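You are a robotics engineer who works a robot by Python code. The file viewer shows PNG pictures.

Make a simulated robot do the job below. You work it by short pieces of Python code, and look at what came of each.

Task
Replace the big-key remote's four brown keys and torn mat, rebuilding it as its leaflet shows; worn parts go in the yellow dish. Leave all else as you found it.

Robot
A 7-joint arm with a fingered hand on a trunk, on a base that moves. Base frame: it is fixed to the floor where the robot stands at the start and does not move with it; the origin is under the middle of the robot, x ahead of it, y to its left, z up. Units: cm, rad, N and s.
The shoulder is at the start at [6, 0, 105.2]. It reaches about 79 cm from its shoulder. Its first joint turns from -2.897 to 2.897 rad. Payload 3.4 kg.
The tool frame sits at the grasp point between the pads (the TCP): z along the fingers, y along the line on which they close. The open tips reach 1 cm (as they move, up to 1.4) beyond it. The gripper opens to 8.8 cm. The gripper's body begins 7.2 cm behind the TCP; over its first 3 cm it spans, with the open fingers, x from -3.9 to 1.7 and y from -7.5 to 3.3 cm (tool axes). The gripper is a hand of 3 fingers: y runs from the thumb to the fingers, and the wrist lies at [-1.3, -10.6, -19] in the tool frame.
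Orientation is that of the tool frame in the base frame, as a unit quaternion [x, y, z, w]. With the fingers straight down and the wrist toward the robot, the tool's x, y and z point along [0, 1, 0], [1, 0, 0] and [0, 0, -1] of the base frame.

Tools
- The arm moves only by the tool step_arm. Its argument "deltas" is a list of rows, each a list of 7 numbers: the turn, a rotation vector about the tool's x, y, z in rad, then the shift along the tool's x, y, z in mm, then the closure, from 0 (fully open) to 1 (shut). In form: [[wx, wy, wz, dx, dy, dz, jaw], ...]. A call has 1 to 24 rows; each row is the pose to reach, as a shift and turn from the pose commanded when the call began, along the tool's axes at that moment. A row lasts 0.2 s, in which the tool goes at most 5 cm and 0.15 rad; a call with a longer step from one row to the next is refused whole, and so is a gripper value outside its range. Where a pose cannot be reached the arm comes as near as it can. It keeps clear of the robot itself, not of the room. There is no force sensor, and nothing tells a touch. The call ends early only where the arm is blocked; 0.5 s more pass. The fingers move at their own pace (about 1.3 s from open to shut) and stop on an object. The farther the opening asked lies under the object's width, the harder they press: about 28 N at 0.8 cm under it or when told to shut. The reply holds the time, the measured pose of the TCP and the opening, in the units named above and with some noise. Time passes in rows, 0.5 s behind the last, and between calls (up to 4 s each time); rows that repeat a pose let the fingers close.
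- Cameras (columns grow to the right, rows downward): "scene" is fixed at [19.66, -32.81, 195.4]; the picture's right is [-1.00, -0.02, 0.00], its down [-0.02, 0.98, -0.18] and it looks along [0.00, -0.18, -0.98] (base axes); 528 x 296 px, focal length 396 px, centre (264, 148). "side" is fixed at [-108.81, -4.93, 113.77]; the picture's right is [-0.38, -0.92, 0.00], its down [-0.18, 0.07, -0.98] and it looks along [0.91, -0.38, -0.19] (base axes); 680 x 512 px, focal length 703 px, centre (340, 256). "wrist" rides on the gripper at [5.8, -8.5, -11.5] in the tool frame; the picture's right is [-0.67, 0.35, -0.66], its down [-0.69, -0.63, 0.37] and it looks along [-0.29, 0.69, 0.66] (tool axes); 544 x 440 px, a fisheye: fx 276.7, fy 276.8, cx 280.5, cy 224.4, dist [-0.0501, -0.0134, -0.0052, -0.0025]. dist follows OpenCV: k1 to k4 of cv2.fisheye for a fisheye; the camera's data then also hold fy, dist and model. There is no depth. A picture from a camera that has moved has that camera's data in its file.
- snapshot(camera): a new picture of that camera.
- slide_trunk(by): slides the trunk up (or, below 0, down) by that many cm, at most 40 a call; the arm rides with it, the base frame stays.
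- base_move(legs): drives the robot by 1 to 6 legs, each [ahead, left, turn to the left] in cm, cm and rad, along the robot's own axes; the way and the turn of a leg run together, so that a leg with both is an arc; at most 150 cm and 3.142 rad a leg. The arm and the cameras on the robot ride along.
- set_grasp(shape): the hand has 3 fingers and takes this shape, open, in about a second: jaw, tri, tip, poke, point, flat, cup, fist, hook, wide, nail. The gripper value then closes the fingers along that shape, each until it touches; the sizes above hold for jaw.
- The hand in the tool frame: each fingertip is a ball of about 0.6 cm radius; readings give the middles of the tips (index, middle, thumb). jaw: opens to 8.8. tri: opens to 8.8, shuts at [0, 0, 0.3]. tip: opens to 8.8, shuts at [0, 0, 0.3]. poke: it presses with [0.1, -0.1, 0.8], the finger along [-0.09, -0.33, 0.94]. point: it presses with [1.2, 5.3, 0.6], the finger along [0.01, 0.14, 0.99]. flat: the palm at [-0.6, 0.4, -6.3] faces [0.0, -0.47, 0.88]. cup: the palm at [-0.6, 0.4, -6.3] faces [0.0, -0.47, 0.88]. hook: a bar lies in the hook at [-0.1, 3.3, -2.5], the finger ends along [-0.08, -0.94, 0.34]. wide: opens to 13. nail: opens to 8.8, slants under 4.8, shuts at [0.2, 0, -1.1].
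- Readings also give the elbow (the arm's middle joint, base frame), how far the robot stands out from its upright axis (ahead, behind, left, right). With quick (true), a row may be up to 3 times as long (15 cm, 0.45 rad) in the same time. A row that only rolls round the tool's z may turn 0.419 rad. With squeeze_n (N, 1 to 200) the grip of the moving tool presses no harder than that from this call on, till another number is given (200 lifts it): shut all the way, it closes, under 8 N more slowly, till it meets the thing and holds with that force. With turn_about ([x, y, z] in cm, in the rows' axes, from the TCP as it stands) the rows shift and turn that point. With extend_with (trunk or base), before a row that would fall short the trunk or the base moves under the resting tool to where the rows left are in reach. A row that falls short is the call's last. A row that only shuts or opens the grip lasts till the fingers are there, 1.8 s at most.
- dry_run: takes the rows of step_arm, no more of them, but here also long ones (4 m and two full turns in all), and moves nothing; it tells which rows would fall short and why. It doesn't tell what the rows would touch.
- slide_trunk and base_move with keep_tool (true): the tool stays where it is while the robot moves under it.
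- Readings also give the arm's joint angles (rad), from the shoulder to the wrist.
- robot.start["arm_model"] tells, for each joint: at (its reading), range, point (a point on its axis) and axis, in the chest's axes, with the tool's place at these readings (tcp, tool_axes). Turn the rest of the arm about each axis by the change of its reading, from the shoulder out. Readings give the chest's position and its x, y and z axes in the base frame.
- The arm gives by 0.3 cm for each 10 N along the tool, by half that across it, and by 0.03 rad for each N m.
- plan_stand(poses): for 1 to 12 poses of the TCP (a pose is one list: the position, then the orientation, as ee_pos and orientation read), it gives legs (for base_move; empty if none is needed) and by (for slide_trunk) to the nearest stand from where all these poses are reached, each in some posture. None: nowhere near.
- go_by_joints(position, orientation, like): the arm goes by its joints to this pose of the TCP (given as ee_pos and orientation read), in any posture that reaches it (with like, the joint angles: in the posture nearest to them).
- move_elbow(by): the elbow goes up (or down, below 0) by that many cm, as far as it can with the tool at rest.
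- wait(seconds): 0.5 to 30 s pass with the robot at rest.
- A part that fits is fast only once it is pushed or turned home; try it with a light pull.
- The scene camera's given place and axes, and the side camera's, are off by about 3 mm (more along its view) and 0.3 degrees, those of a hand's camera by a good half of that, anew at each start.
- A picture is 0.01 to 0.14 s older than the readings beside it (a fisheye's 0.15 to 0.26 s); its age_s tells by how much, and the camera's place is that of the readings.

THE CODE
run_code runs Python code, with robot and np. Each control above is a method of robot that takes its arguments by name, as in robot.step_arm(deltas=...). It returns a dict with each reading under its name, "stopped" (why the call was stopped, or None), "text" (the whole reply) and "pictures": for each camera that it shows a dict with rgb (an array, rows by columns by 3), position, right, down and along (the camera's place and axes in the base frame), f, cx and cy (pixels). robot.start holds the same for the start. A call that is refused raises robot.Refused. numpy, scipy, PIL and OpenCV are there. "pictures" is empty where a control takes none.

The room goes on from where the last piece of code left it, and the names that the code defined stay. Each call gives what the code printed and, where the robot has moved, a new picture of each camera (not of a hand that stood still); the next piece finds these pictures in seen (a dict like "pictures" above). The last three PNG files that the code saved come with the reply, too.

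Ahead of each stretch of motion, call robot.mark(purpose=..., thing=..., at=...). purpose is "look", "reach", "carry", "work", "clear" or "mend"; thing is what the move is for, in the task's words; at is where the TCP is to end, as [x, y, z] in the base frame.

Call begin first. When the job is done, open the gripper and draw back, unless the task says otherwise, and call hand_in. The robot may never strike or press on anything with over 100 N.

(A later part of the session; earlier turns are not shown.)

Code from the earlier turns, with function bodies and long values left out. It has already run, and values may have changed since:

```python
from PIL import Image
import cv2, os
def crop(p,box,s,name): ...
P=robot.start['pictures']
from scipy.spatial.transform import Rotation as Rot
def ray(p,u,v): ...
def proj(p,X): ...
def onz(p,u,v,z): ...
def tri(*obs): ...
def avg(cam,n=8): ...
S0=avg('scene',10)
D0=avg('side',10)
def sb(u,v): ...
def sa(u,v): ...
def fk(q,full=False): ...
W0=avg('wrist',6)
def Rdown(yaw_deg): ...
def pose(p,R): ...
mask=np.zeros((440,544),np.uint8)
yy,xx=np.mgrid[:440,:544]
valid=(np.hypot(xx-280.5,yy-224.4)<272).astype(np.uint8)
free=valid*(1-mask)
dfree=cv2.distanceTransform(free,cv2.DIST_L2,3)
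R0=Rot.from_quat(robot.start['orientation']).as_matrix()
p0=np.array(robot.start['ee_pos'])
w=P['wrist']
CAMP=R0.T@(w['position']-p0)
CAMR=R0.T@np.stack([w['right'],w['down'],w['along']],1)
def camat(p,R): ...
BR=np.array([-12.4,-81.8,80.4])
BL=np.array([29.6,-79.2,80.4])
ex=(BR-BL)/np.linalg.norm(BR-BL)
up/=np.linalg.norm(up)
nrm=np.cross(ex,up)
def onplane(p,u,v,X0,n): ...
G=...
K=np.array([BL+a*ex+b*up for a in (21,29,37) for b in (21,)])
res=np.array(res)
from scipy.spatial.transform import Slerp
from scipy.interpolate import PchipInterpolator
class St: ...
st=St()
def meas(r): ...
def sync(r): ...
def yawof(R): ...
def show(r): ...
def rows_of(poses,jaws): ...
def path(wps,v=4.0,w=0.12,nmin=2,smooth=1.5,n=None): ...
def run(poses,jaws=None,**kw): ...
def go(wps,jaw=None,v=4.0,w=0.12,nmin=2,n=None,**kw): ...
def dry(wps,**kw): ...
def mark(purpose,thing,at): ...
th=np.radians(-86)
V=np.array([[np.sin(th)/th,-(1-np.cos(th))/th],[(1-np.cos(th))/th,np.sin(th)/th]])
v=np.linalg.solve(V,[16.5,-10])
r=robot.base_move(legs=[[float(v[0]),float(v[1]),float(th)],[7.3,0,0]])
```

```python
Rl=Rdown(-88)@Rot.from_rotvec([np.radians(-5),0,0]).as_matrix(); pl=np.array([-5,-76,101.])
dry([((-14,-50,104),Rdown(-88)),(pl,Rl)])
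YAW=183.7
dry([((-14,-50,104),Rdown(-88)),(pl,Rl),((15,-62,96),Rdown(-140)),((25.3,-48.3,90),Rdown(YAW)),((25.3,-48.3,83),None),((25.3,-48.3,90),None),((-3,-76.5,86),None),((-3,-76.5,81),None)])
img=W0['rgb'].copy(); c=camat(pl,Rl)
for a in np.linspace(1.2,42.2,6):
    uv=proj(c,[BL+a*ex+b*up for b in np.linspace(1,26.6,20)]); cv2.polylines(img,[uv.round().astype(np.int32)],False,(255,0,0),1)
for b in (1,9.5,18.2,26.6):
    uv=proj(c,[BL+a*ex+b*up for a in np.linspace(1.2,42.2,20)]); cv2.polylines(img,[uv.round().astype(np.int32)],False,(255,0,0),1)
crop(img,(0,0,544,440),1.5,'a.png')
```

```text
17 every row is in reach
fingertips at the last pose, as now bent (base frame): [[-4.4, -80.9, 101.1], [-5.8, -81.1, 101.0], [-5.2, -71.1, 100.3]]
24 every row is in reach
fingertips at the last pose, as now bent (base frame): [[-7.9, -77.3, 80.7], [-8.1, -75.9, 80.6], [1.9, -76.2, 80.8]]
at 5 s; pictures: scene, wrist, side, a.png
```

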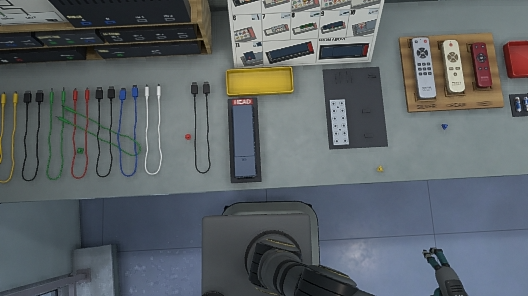

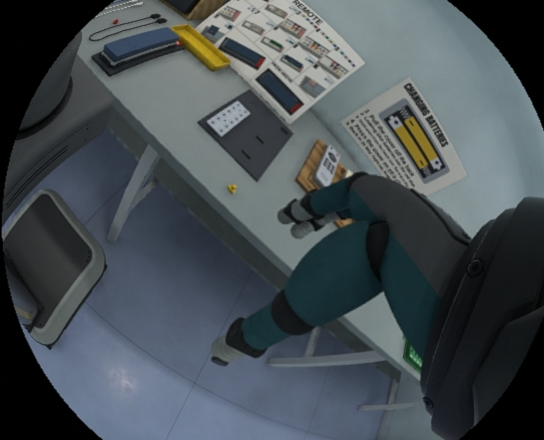

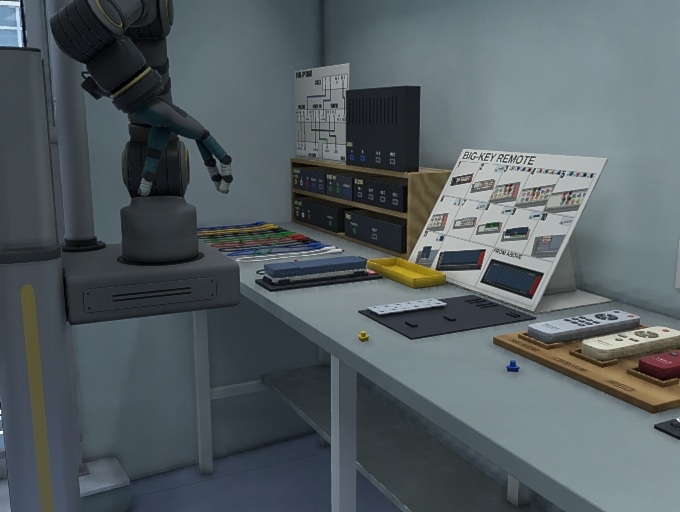

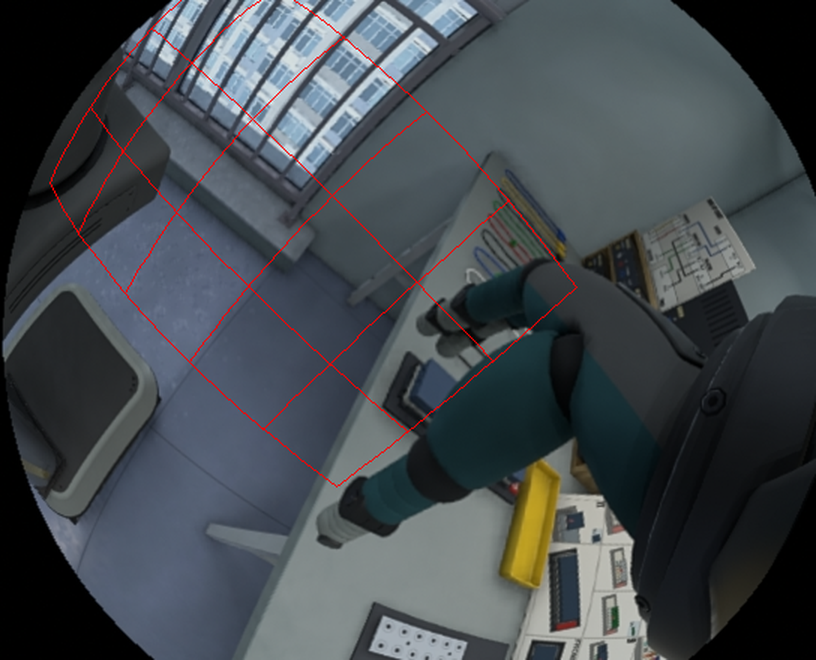

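```python
pl=np.array([-10,-77,99.5])
mark('look','leaflet',pl)
r=go([(pl,Rl)],v=4.5)
def rect(p,X0,e1,e2,w,h,s,name=None,interp=cv2.INTER_CUBIC):
    a,b=np.meshgrid((np.arange(int(w*s))+.5)/s,(np.arange(int(h*s))+.5)/s)
    X=np.array(X0,float)+a[...,None]*np.array(e1)+b[...,None]*np.array(e2)
    uv=proj(p,X).astype(np.float32)
    im=cv2.remap(p.get('rgbf',p['rgb']).astype(np.float32),uv[...,0],uv[...,1],interp).clip(0,255).astype(np.uint8)
    if name: Image.fromarray(im).save(name)
    return im
L1=avg('wrist',10)
rect(L1,BL+30*up,ex,-up,44,30,32,'a.png')
rect(L1,BL+27*up+17*ex,ex,-up,26,18,56,'b.png');
```

```text
t 8.5 p [ -9.81 -77.02  99.47] err [ 0.19 -0.02 -0.03] rerr [0.005 0.006 0.003] yaw -88.2 w 8.78 stop None q [0.777, 0.731, 0.237, 1.119, 0.384, 0.738, -0.85] chest [16.51, -17.12, 105.14]
at 9 s; pictures: scene, wrist, side, a.png, b.png
```

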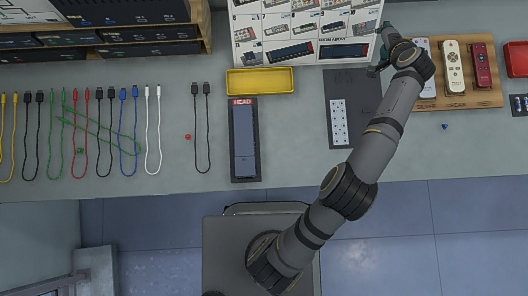

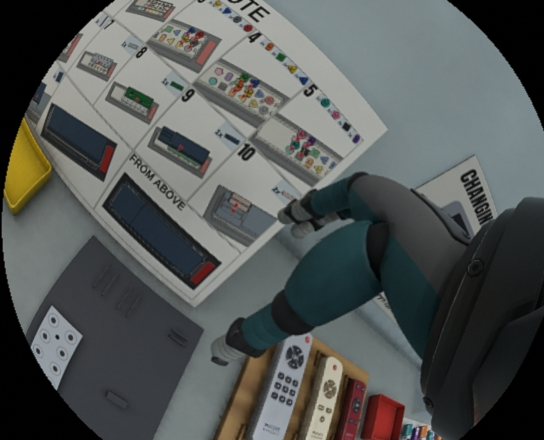

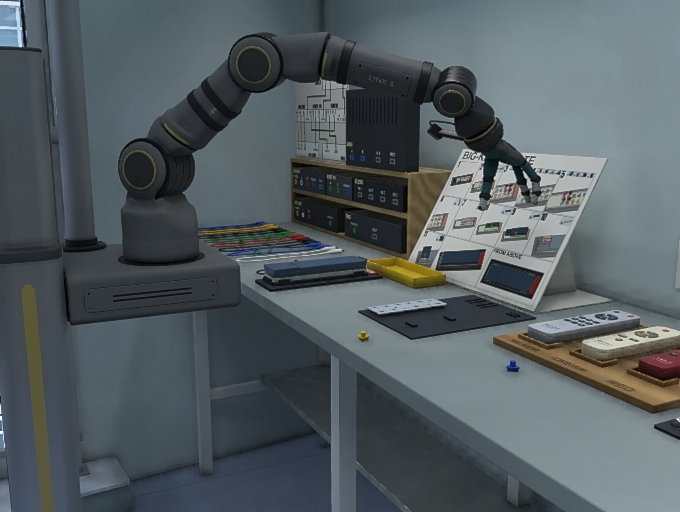

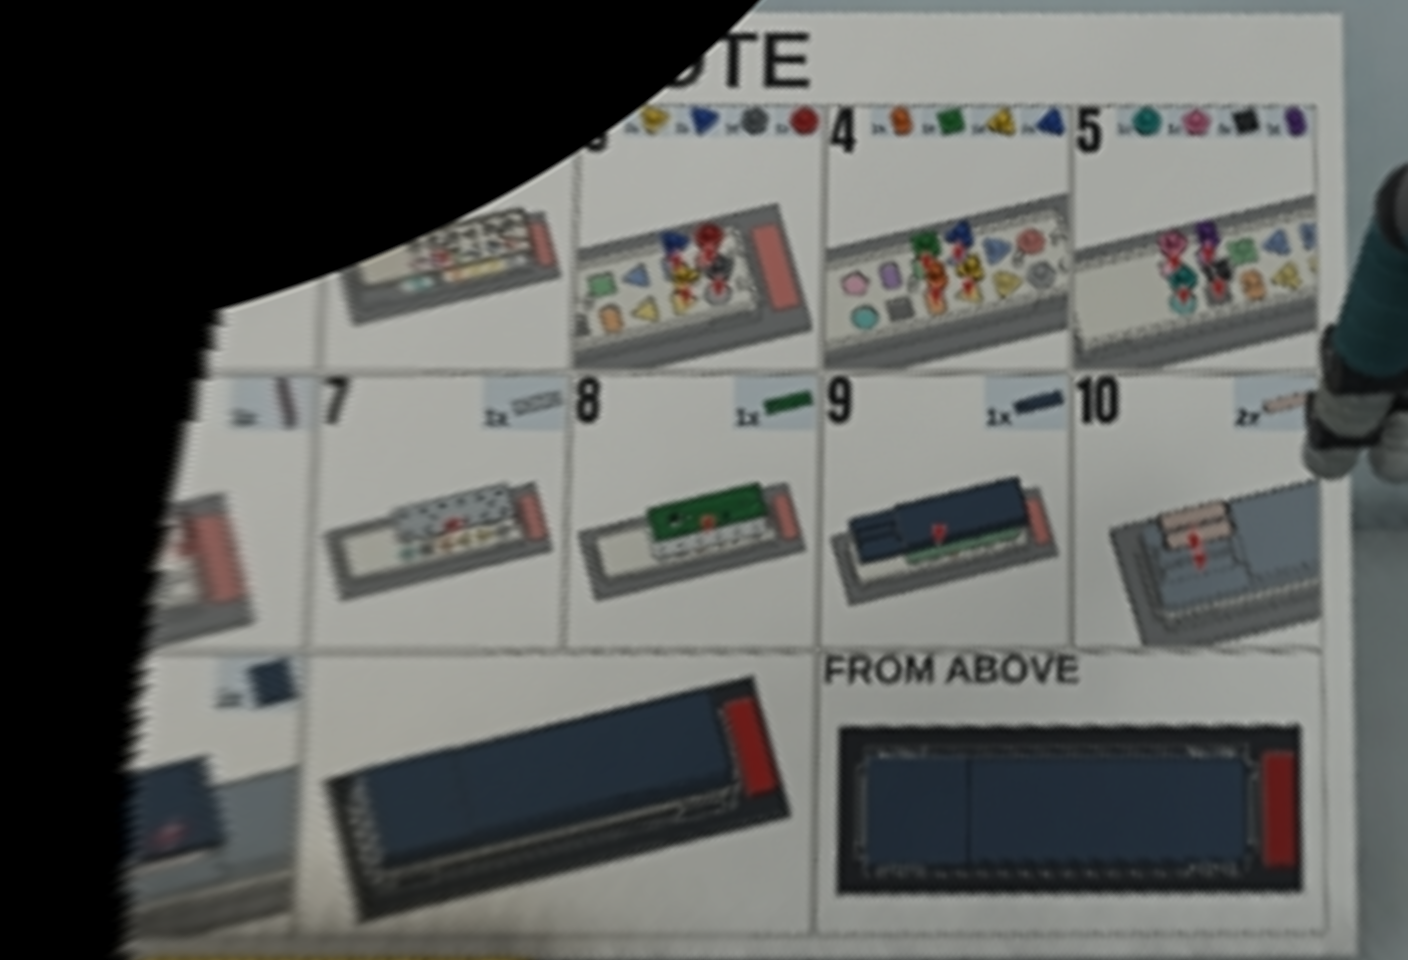

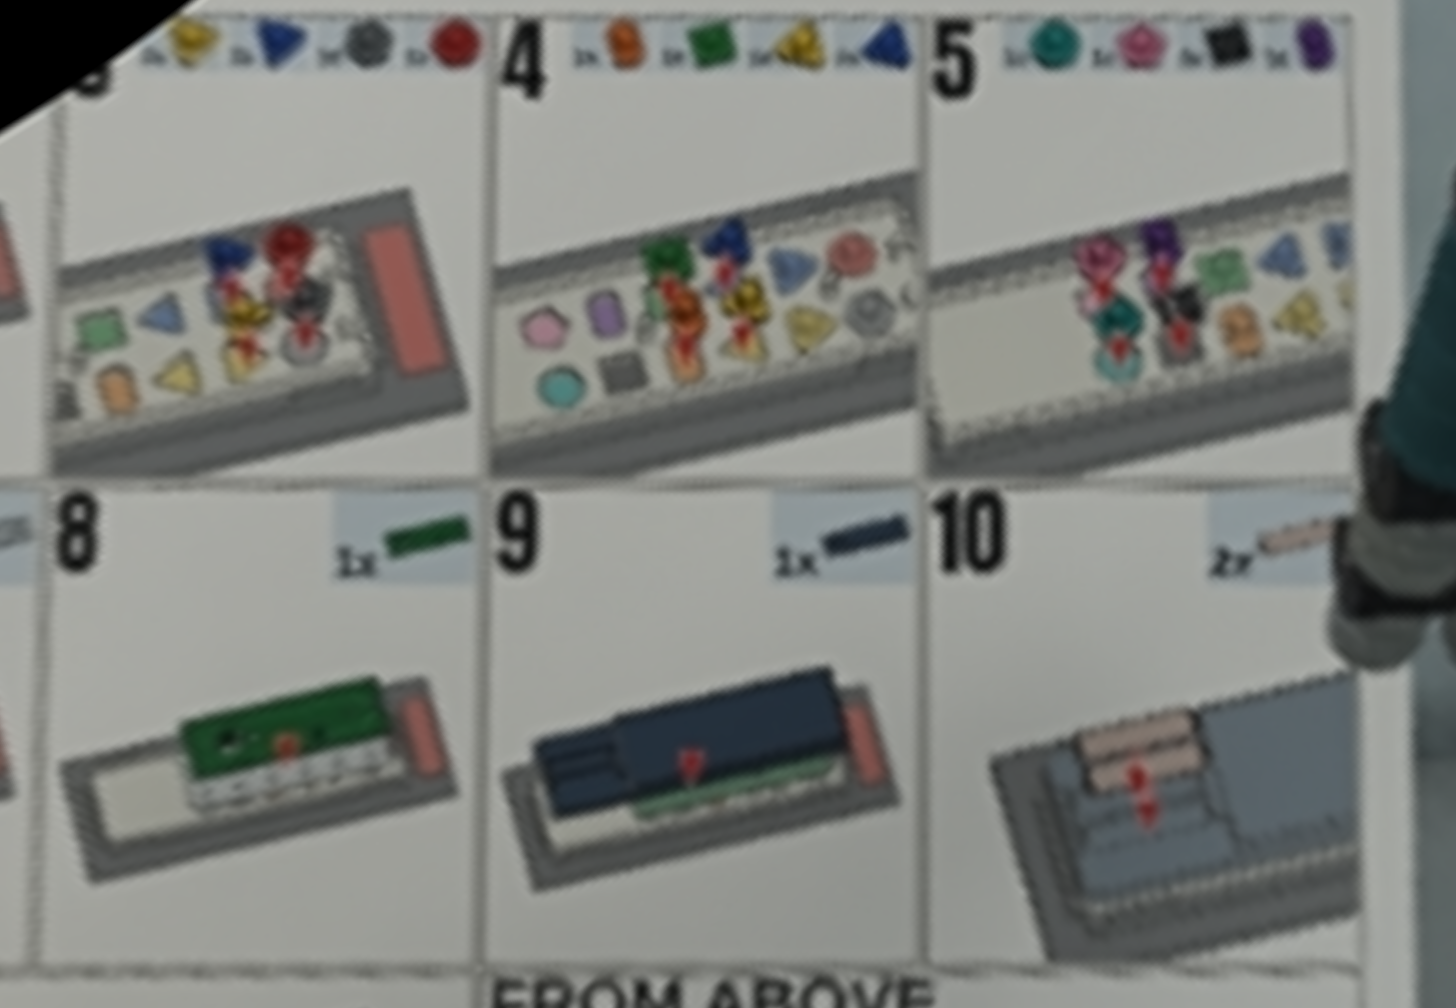

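```python
mark('reach','battery cover of the big-key remote',[25.3,-48.3,84])
r=go([((9,-66,97),Rdown(-122))],v=4.5,w=0.13)
L2=avg('wrist',10)
rect(L2,BL+30*up,ex,-up,26,30,36,'a.png')
crop(L2,(0,0,544,440),2.2,'b.png');
```

```text
t 10.5 p [  9.13 -65.97  97.07] err [0.13 0.03 0.07] rerr [-0.007 -0.002  0.001] yaw -122.0 w 8.78 stop None q [-0.225, 0.099, -0.372, 2.082, -0.59, 0.442, 0.934] chest [16.56, -17.09, 105.14]
at 10 s; pictures: scene, wrist, side, a.png, b.png
```

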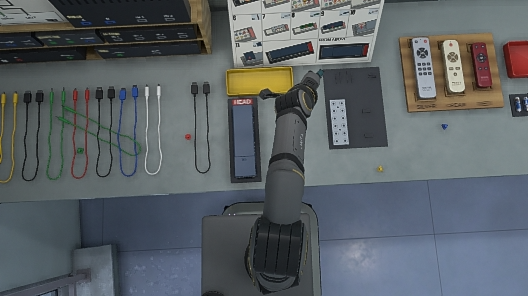

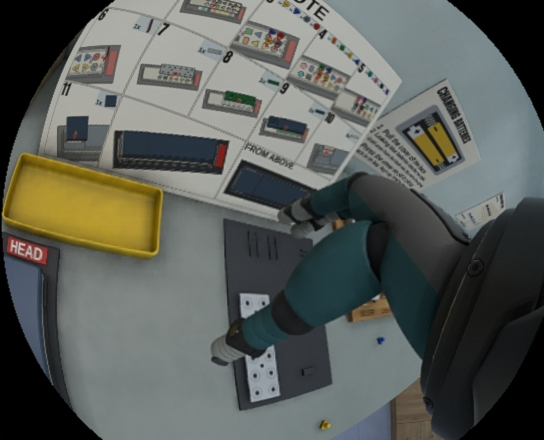

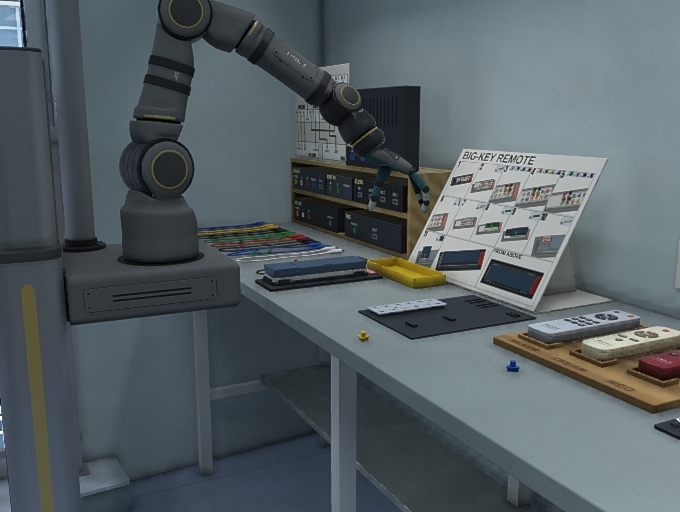

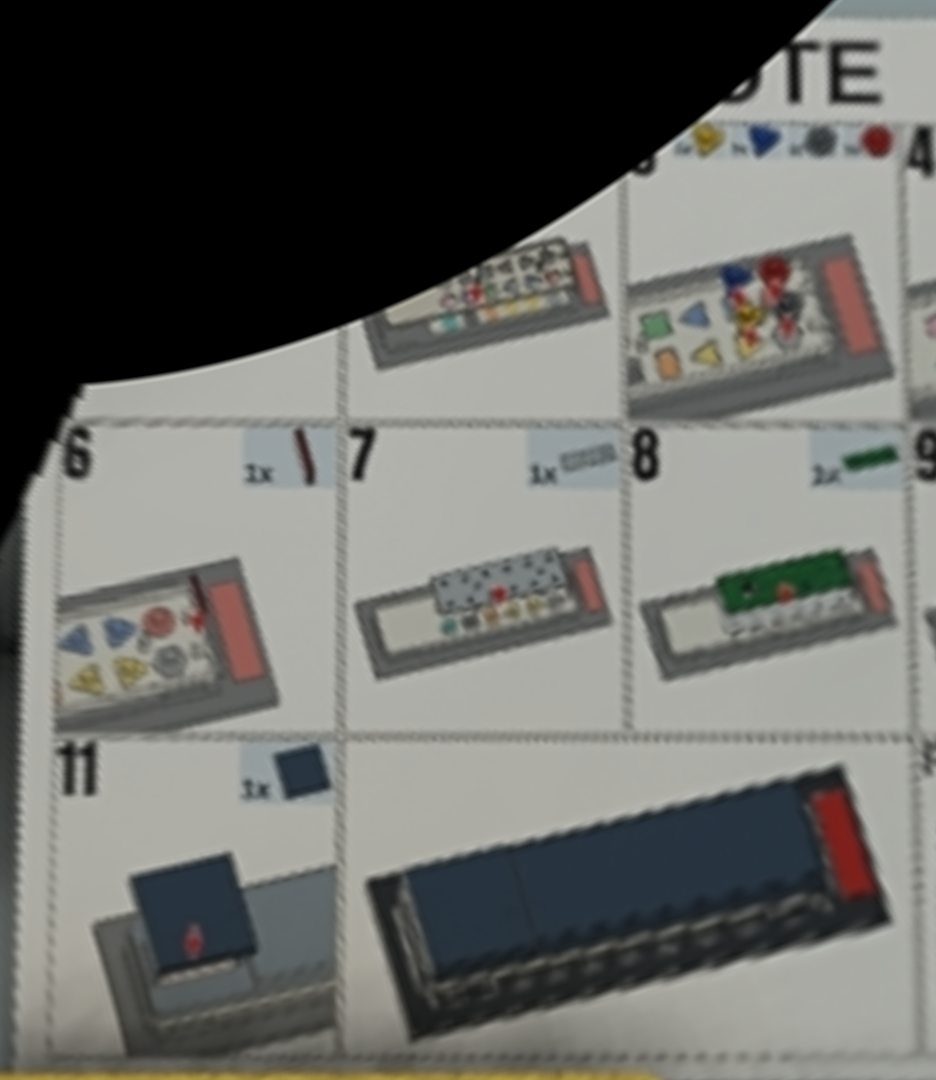

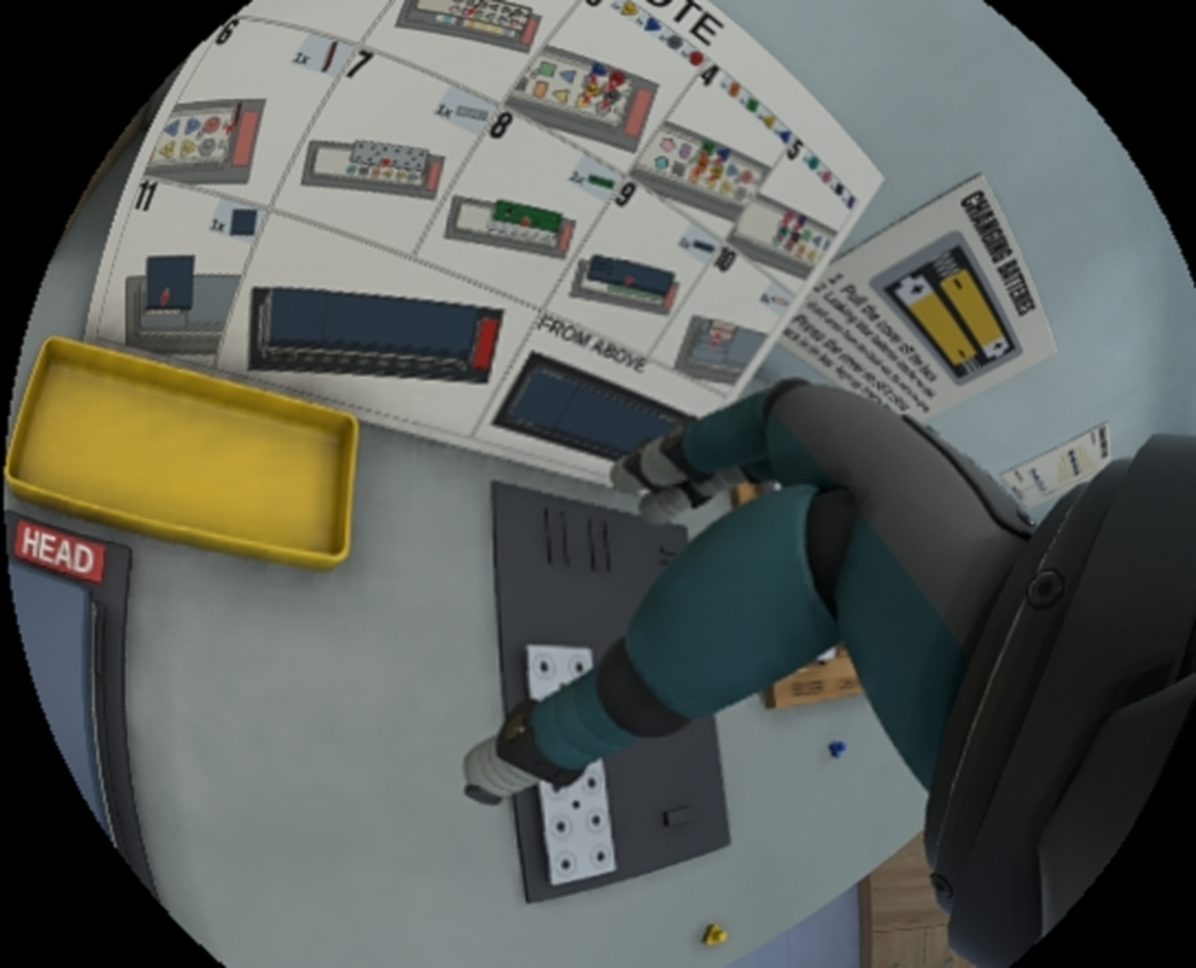

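```python
RW=Rdown(YAW)
r=go([((25.3,-48.3,88.0),RW)],v=4.5,w=0.13)
U=np.array([np.cos(np.radians(3.7)),np.sin(np.radians(3.7)),0]); Vv=np.array([-U[1],U[0],0]); Z=np.array([0,0,1.])
C1=avg('wrist',10); Sd=avg('side',6); Sc=avg('scene',4)
crop(C1,(40,80,400,440),3.4,'a.png')
crop(Sd,(230,200,430,310),7,'b.png')
```

```text
t 13.4 p [ 25.12 -48.29  87.72] err [-0.18  0.01 -0.28] rerr [-0.004  0.001  0.004] yaw -176.5 w 8.78 stop None q [-0.693, 0.215, -0.054, 2.299, -0.569, 1.11, 2.571] chest [16.53, -17.09, 105.02]
at 13 s; pictures: scene, wrist, side, a.png, b.png
```

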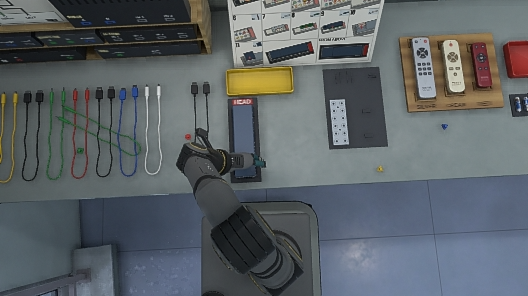

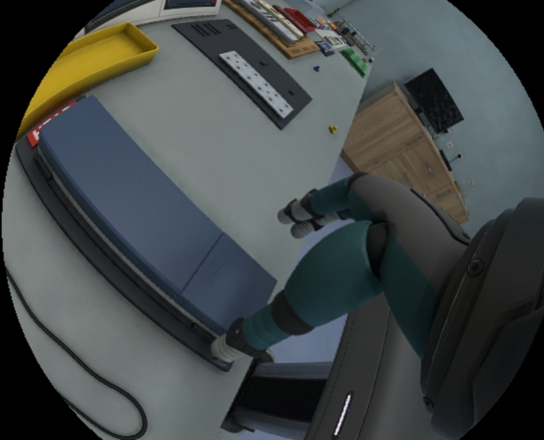

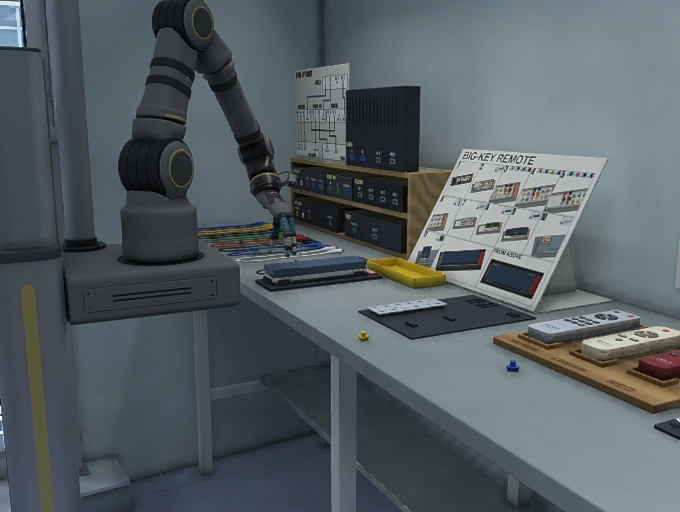

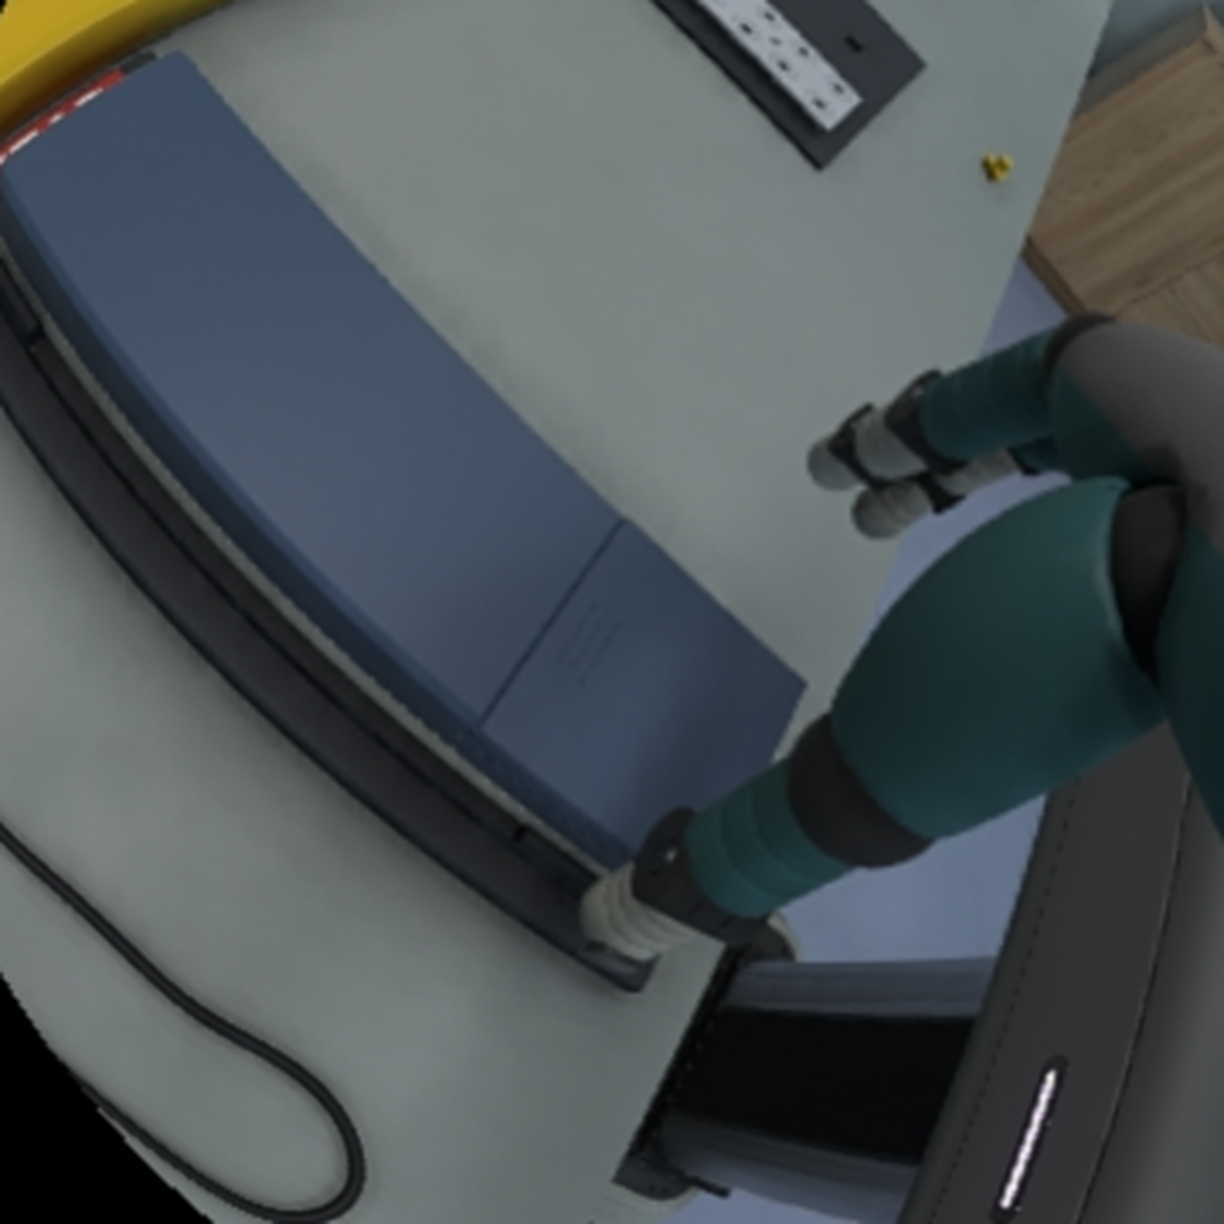

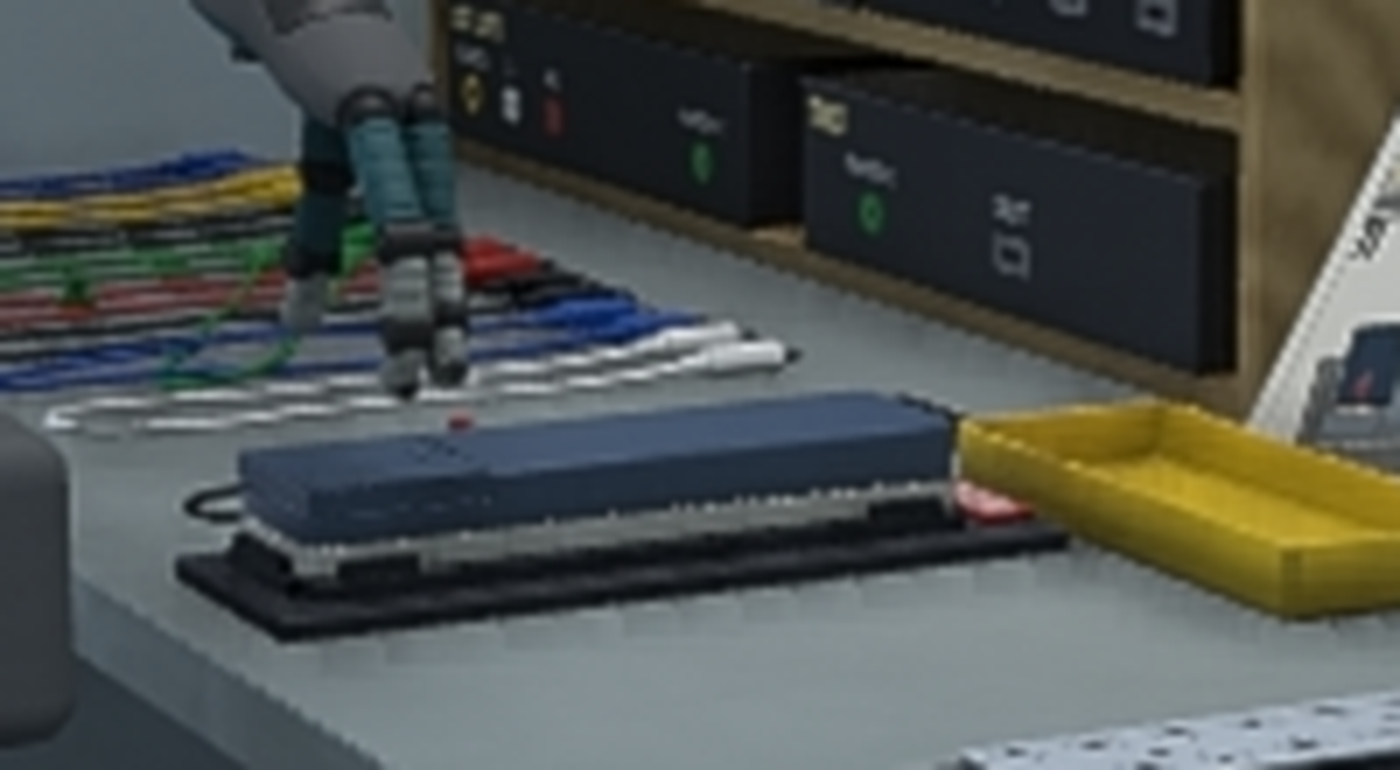

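```python
ps=[robot.snapshot(camera='wrist')['pictures']['wrist'] for _ in range(20)]
pp=np.array([q['position'] for q in ps]); print(pp.mean(0),pp.std(0)); aa=np.array([q['along'] for q in ps]); print(aa.mean(0),aa.std(0)*1000)
def toolof(c):
    M=np.stack([c['right'],c['down'],c['along']],1); R=M@CAMR.T; u,s,vt=np.linalg.svd(R); R=u@vt
    return c['position']-R@CAMP,R
for c in (W0,L1,L2,C1): 
    p,R=toolof(c); print(p,yawof(R),R[:,2])
def c1(u,v): return (40+u/3.4-0.35,80+v/3.4-0.35)
def sd(u,v): return (230+u/7-0.43,200+v/7-0.43)
print(tri((C1,*c1(806,684)),(S0,*sb(344,706)),(D0,240+208/6-.4,240+182/6-.4)))
print(tri((C1,*c1(806,684)),(D0,240+208/6-.4,240+182/6-.4)))
print(tri((C1,*c1(184,53)),(D0,240+757/6-.4,240+118/6-.4)))
print('tray corner',tri((C1,*c1(820,168)),(L2,528/2.2-.27,902/2.2-.27)),tri((C1,*c1(926,66)),(L2,731/2.2-.27,843/2.2-.27)))
print('yellow',tri((C1,*c1(997,168)),(L2,715/2.2-.27,935/2.2-.27)))
for z in(84,84.2,84.4): print(z,[onz(C1,*c1(*a),z) for a in[(806,684),(624,520),(480,728),(184,53),(4,176)]])
def enh(im,lo=None,hi=None,g=1):
    im=im.astype(float); lo=np.percentile(im,1) if lo is None else lo; hi=np.percentile(im,99) if hi is None else hi
    return (255*np.clip((im-lo)/(hi-lo),0,1)**g).astype(np.uint8)
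crop(enh(C1['rgbf'],15,110),(140,260,260,380),10,'a.png')
crop(enh(Sd['rgbf'],15,130),(250,250,330,295),16,'b.png')
```

```text
[ 34.03 -53.57  99.43] [0. 0. 0.]
[-0.713  0.239 -0.659] [0. 0. 0.]
[  2.96 -34.01 104.83] -0.16208162922308153 [ 0.003 -0.    -1.   ]
[-10.126 -77.114  99.369] -88.32975882363066 [ 0.006 -0.083 -0.997]
[  8.78  -66.113  97.03 ] -122.11697643567041 [-0.005 -0.002 -1.   ]
[ 25.203 -48.276  87.747] -176.56384023050455 [-0.003 -0.    -1.   ]
(array([ 22.118, -45.475,  84.115]), array([0.306, 0.179, 0.133]))
(array([ 22.012, -45.526,  84.115]), array([0.215, 0.215]))
(array([ 23.574, -65.954,  84.43 ]), array([0.02, 0.02]))
tray corner (array([  0.397, -54.317,  80.307]), array([0.022, 0.022])) (array([-17.131, -55.456,  80.178]), array([0.007, 0.007]))
yellow (array([-14.256, -48.517,  80.605]), array([0.036, 0.036]))
84 [array([ 21.885, -45.688,  84.   ]), array([ 22.332, -51.187,  84.   ]), array([ 27.91 , -50.781,  84.   ]), array([ 23.287, -66.282,  84.   ]), array([ 28.798, -65.75 ,  84.   ])]
84.2 [array([ 22.043, -45.791,  84.2  ]), array([ 22.484, -51.217,  84.2  ]), array([ 27.99 , -50.817,  84.2  ]), array([ 23.427, -66.117,  84.2  ]), array([ 28.866, -65.592,  84.2  ])]
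84.4 [array([ 22.2  , -45.893,  84.4  ]), array([ 22.635, -51.248,  84.4  ]), array([ 28.069, -50.853,  84.4  ]), array([ 23.566, -65.953,  84.4  ]), array([ 28.934, -65.434,  84.4  ])]
at 13 s; pictures: a.png, b.png
```

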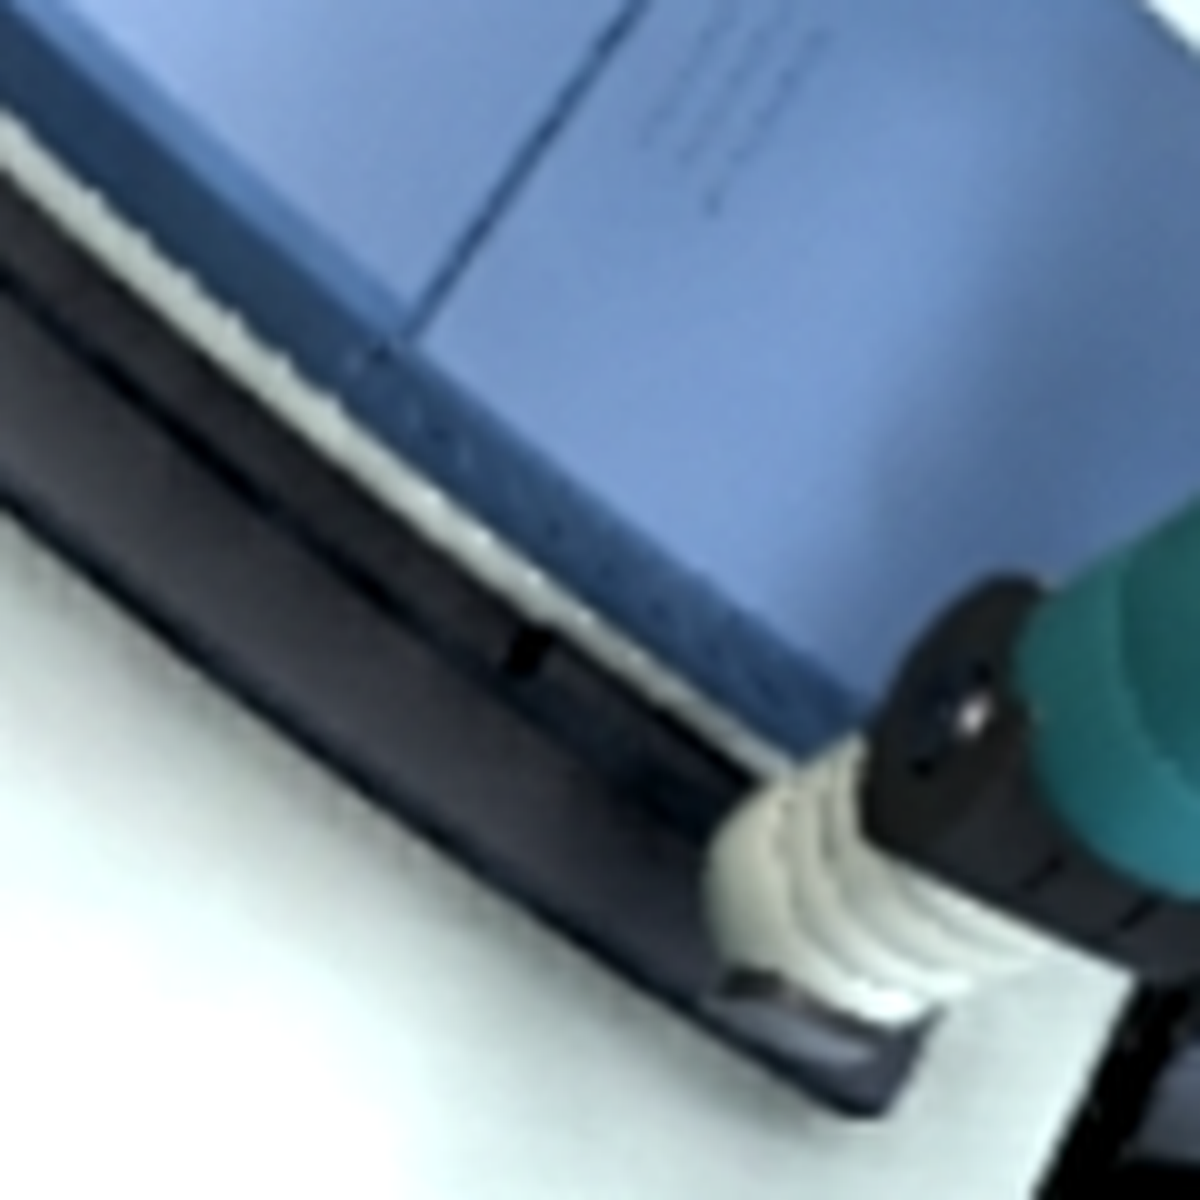

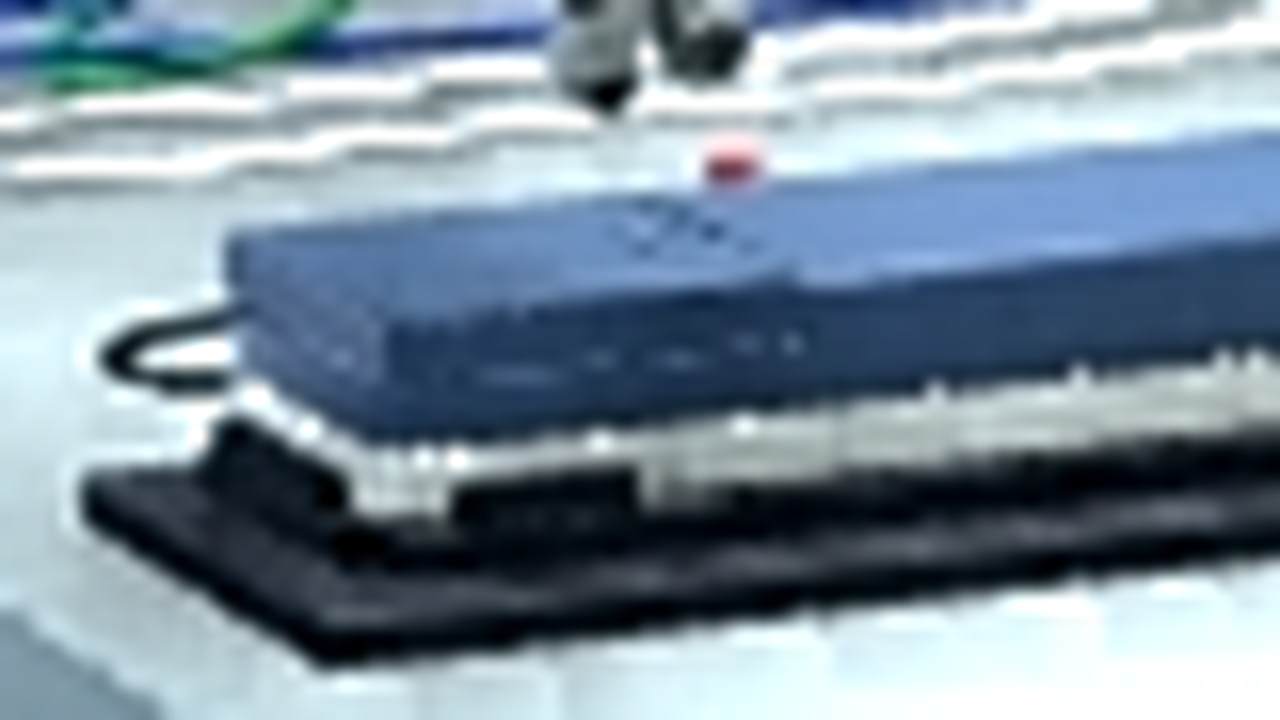

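```python
print(st.last.keys(), st.last['pictures'].keys())
for (cp,cR,p,R,q,ch,ca),c in zip(st.log,(L1,L2,C1)):
    T,A=fk(q); Tw=ch+ca.T@T; Aw=ca.T@A
    pc,Rc=toolof(c)
    print('cmd',cp,'ee',p-cp,'fk',Tw-cp,'cam',pc-cp,'| rot',Rot.from_matrix(cR.T@R).as_rotvec(),Rot.from_matrix(cR.T@Aw).as_rotvec(),Rot.from_matrix(cR.T@Rc).as_rotvec())
for k,v in st.last['pictures'].items(): print(k,v['position'],v['age_s'])
print(seen['wrist']['position'],seen['wrist']['age_s'])
print(robot.snapshot(camera='wrist')['text'])
# fingertip balls in the wrist picture
img=cv2.resize(C1['rgb'][180:400,180:400],None,fx=5,fy=5,interpolation=cv2.INTER_CUBIC)
c=camat(np.zeros(3),np.eye(3))
for t in st.last['fingertips']:
    uv=proj(c,t); rr=0.6/np.linalg.norm(np.array(t)-CAMP)*277
    cv2.circle(img,tuple(((uv-180+.5)*5).round().astype(int).tolist()),int(rr*5),(255,0,0),1)
Image.fromarray(img).save('a.png')
```

```text
dict_keys(['stopped', 'text', 'time_s', 'ee_pos', 'orientation', 'width', 'shape', 'fingertips', 'joint angles', 'elbow', "joints allow a turn about the tool's z of", 'trunk travel left (down, up)', 'robot x, y, heading', 'stands out', 'chest position', 'chest axes', 'pictures']) dict_keys([])
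cmd [-10.  -77.   99.5] ee [ 0.19 -0.02 -0.03] fk [ 0.026 -0.124 -0.038] cam [-0.126 -0.114 -0.131] | rot [0.005 0.006 0.003] [0.006 0.004 0.002] [0.004 0.003 0.006]
cmd [  9. -66.  97.] ee [0.13 0.03 0.07] fk [ 0.079 -0.076 -0.007] cam [-0.22  -0.113  0.03 ] | rot [-0.007 -0.002  0.001] [-0.003 -0.003  0.   ] [-0.004 -0.003  0.002]
cmd [ 25.3 -48.3  88. ] ee [-0.18  0.01 -0.28] fk [-0.221 -0.073 -0.349] cam [-0.097  0.024 -0.253] | rot [-0.004  0.001  0.004] [-0.003 -0.     0.002] [-0.003  0.     0.005]
[ 34.03 -53.57  99.43] 0.212
taken
at 13 s; pictures: a.png
```

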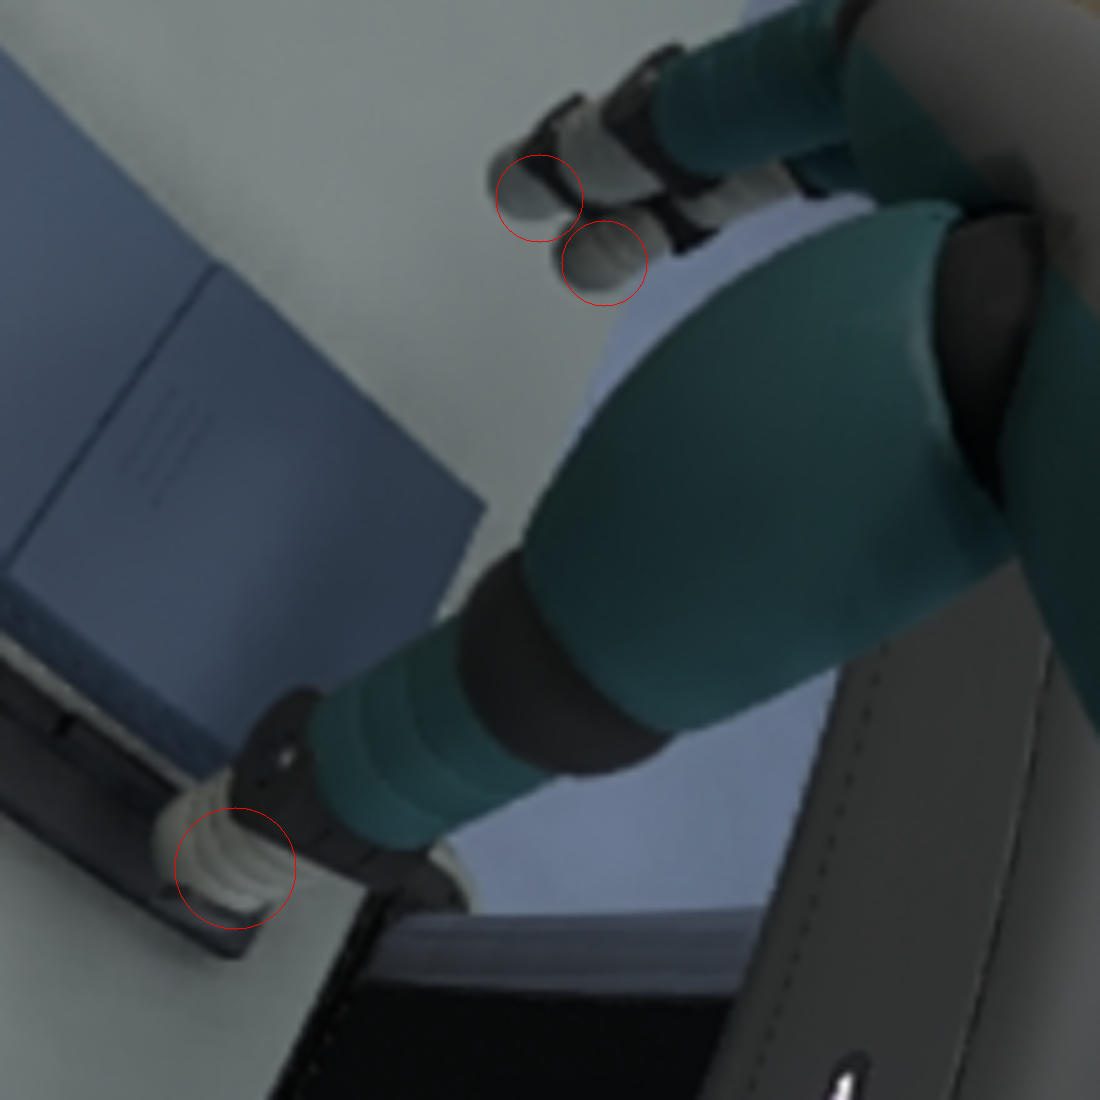

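```python
views={'W0':W0,'L1':L1,'L2':L2,'C1':C1}
pairs=[]
def look(name=None,n=8):
    c=avg('wrist',n); c['tips']=np.array(st.last['fingertips']); c['cmd']=(st.p.copy(),st.R.copy()); c['ee']=meas(st.last); c['q']=np.array(st.last['joint angles'])
    if name: views[name]=c
    pairs.append((c['ee'],{k:c[k] for k in('position','right','down','along')}))
    p,R=toolof(c); print('cam-tool',p,'err',p-st.p,'rot',Rot.from_matrix(st.R.T@R).as_rotvec(),'tips',c['tips'].tolist())
    return c
mark('reach','battery cover of the big-key remote',[25.1,-48.15,84.4])
r=go([((25.15,-48.15,84.55),RW)],jaw=0.22,v=1.5)
C2=look('C2'); Sd=avg('side',6)
crop(enh(C2['rgbf'],10,160),(150,170,370,390),5.5,'a.png')
crop(enh(Sd['rgbf'],15,160),(250,240,330,295),16,'b.png')
```

```text
t 15.2 p [ 25.02 -48.29  84.39] err [-0.13 -0.14 -0.16] rerr [-0.004  0.001  0.004] yaw -176.5 w 7.01 stop None q [-0.698, 0.326, -0.058, 2.302, -0.597, 1.012, 2.639] chest [16.53, -17.09, 105.02]
cam-tool [ 24.987 -48.233  84.229] err [-0.163 -0.083 -0.321] rot [-0.003 -0.     0.003] tips [[0.52, 4.05, 0.27], [-0.9, 3.94, 0.34], [-0.06, -4.19, 0.27]]
at 15 s; pictures: scene, wrist, side, a.png, b.png
```

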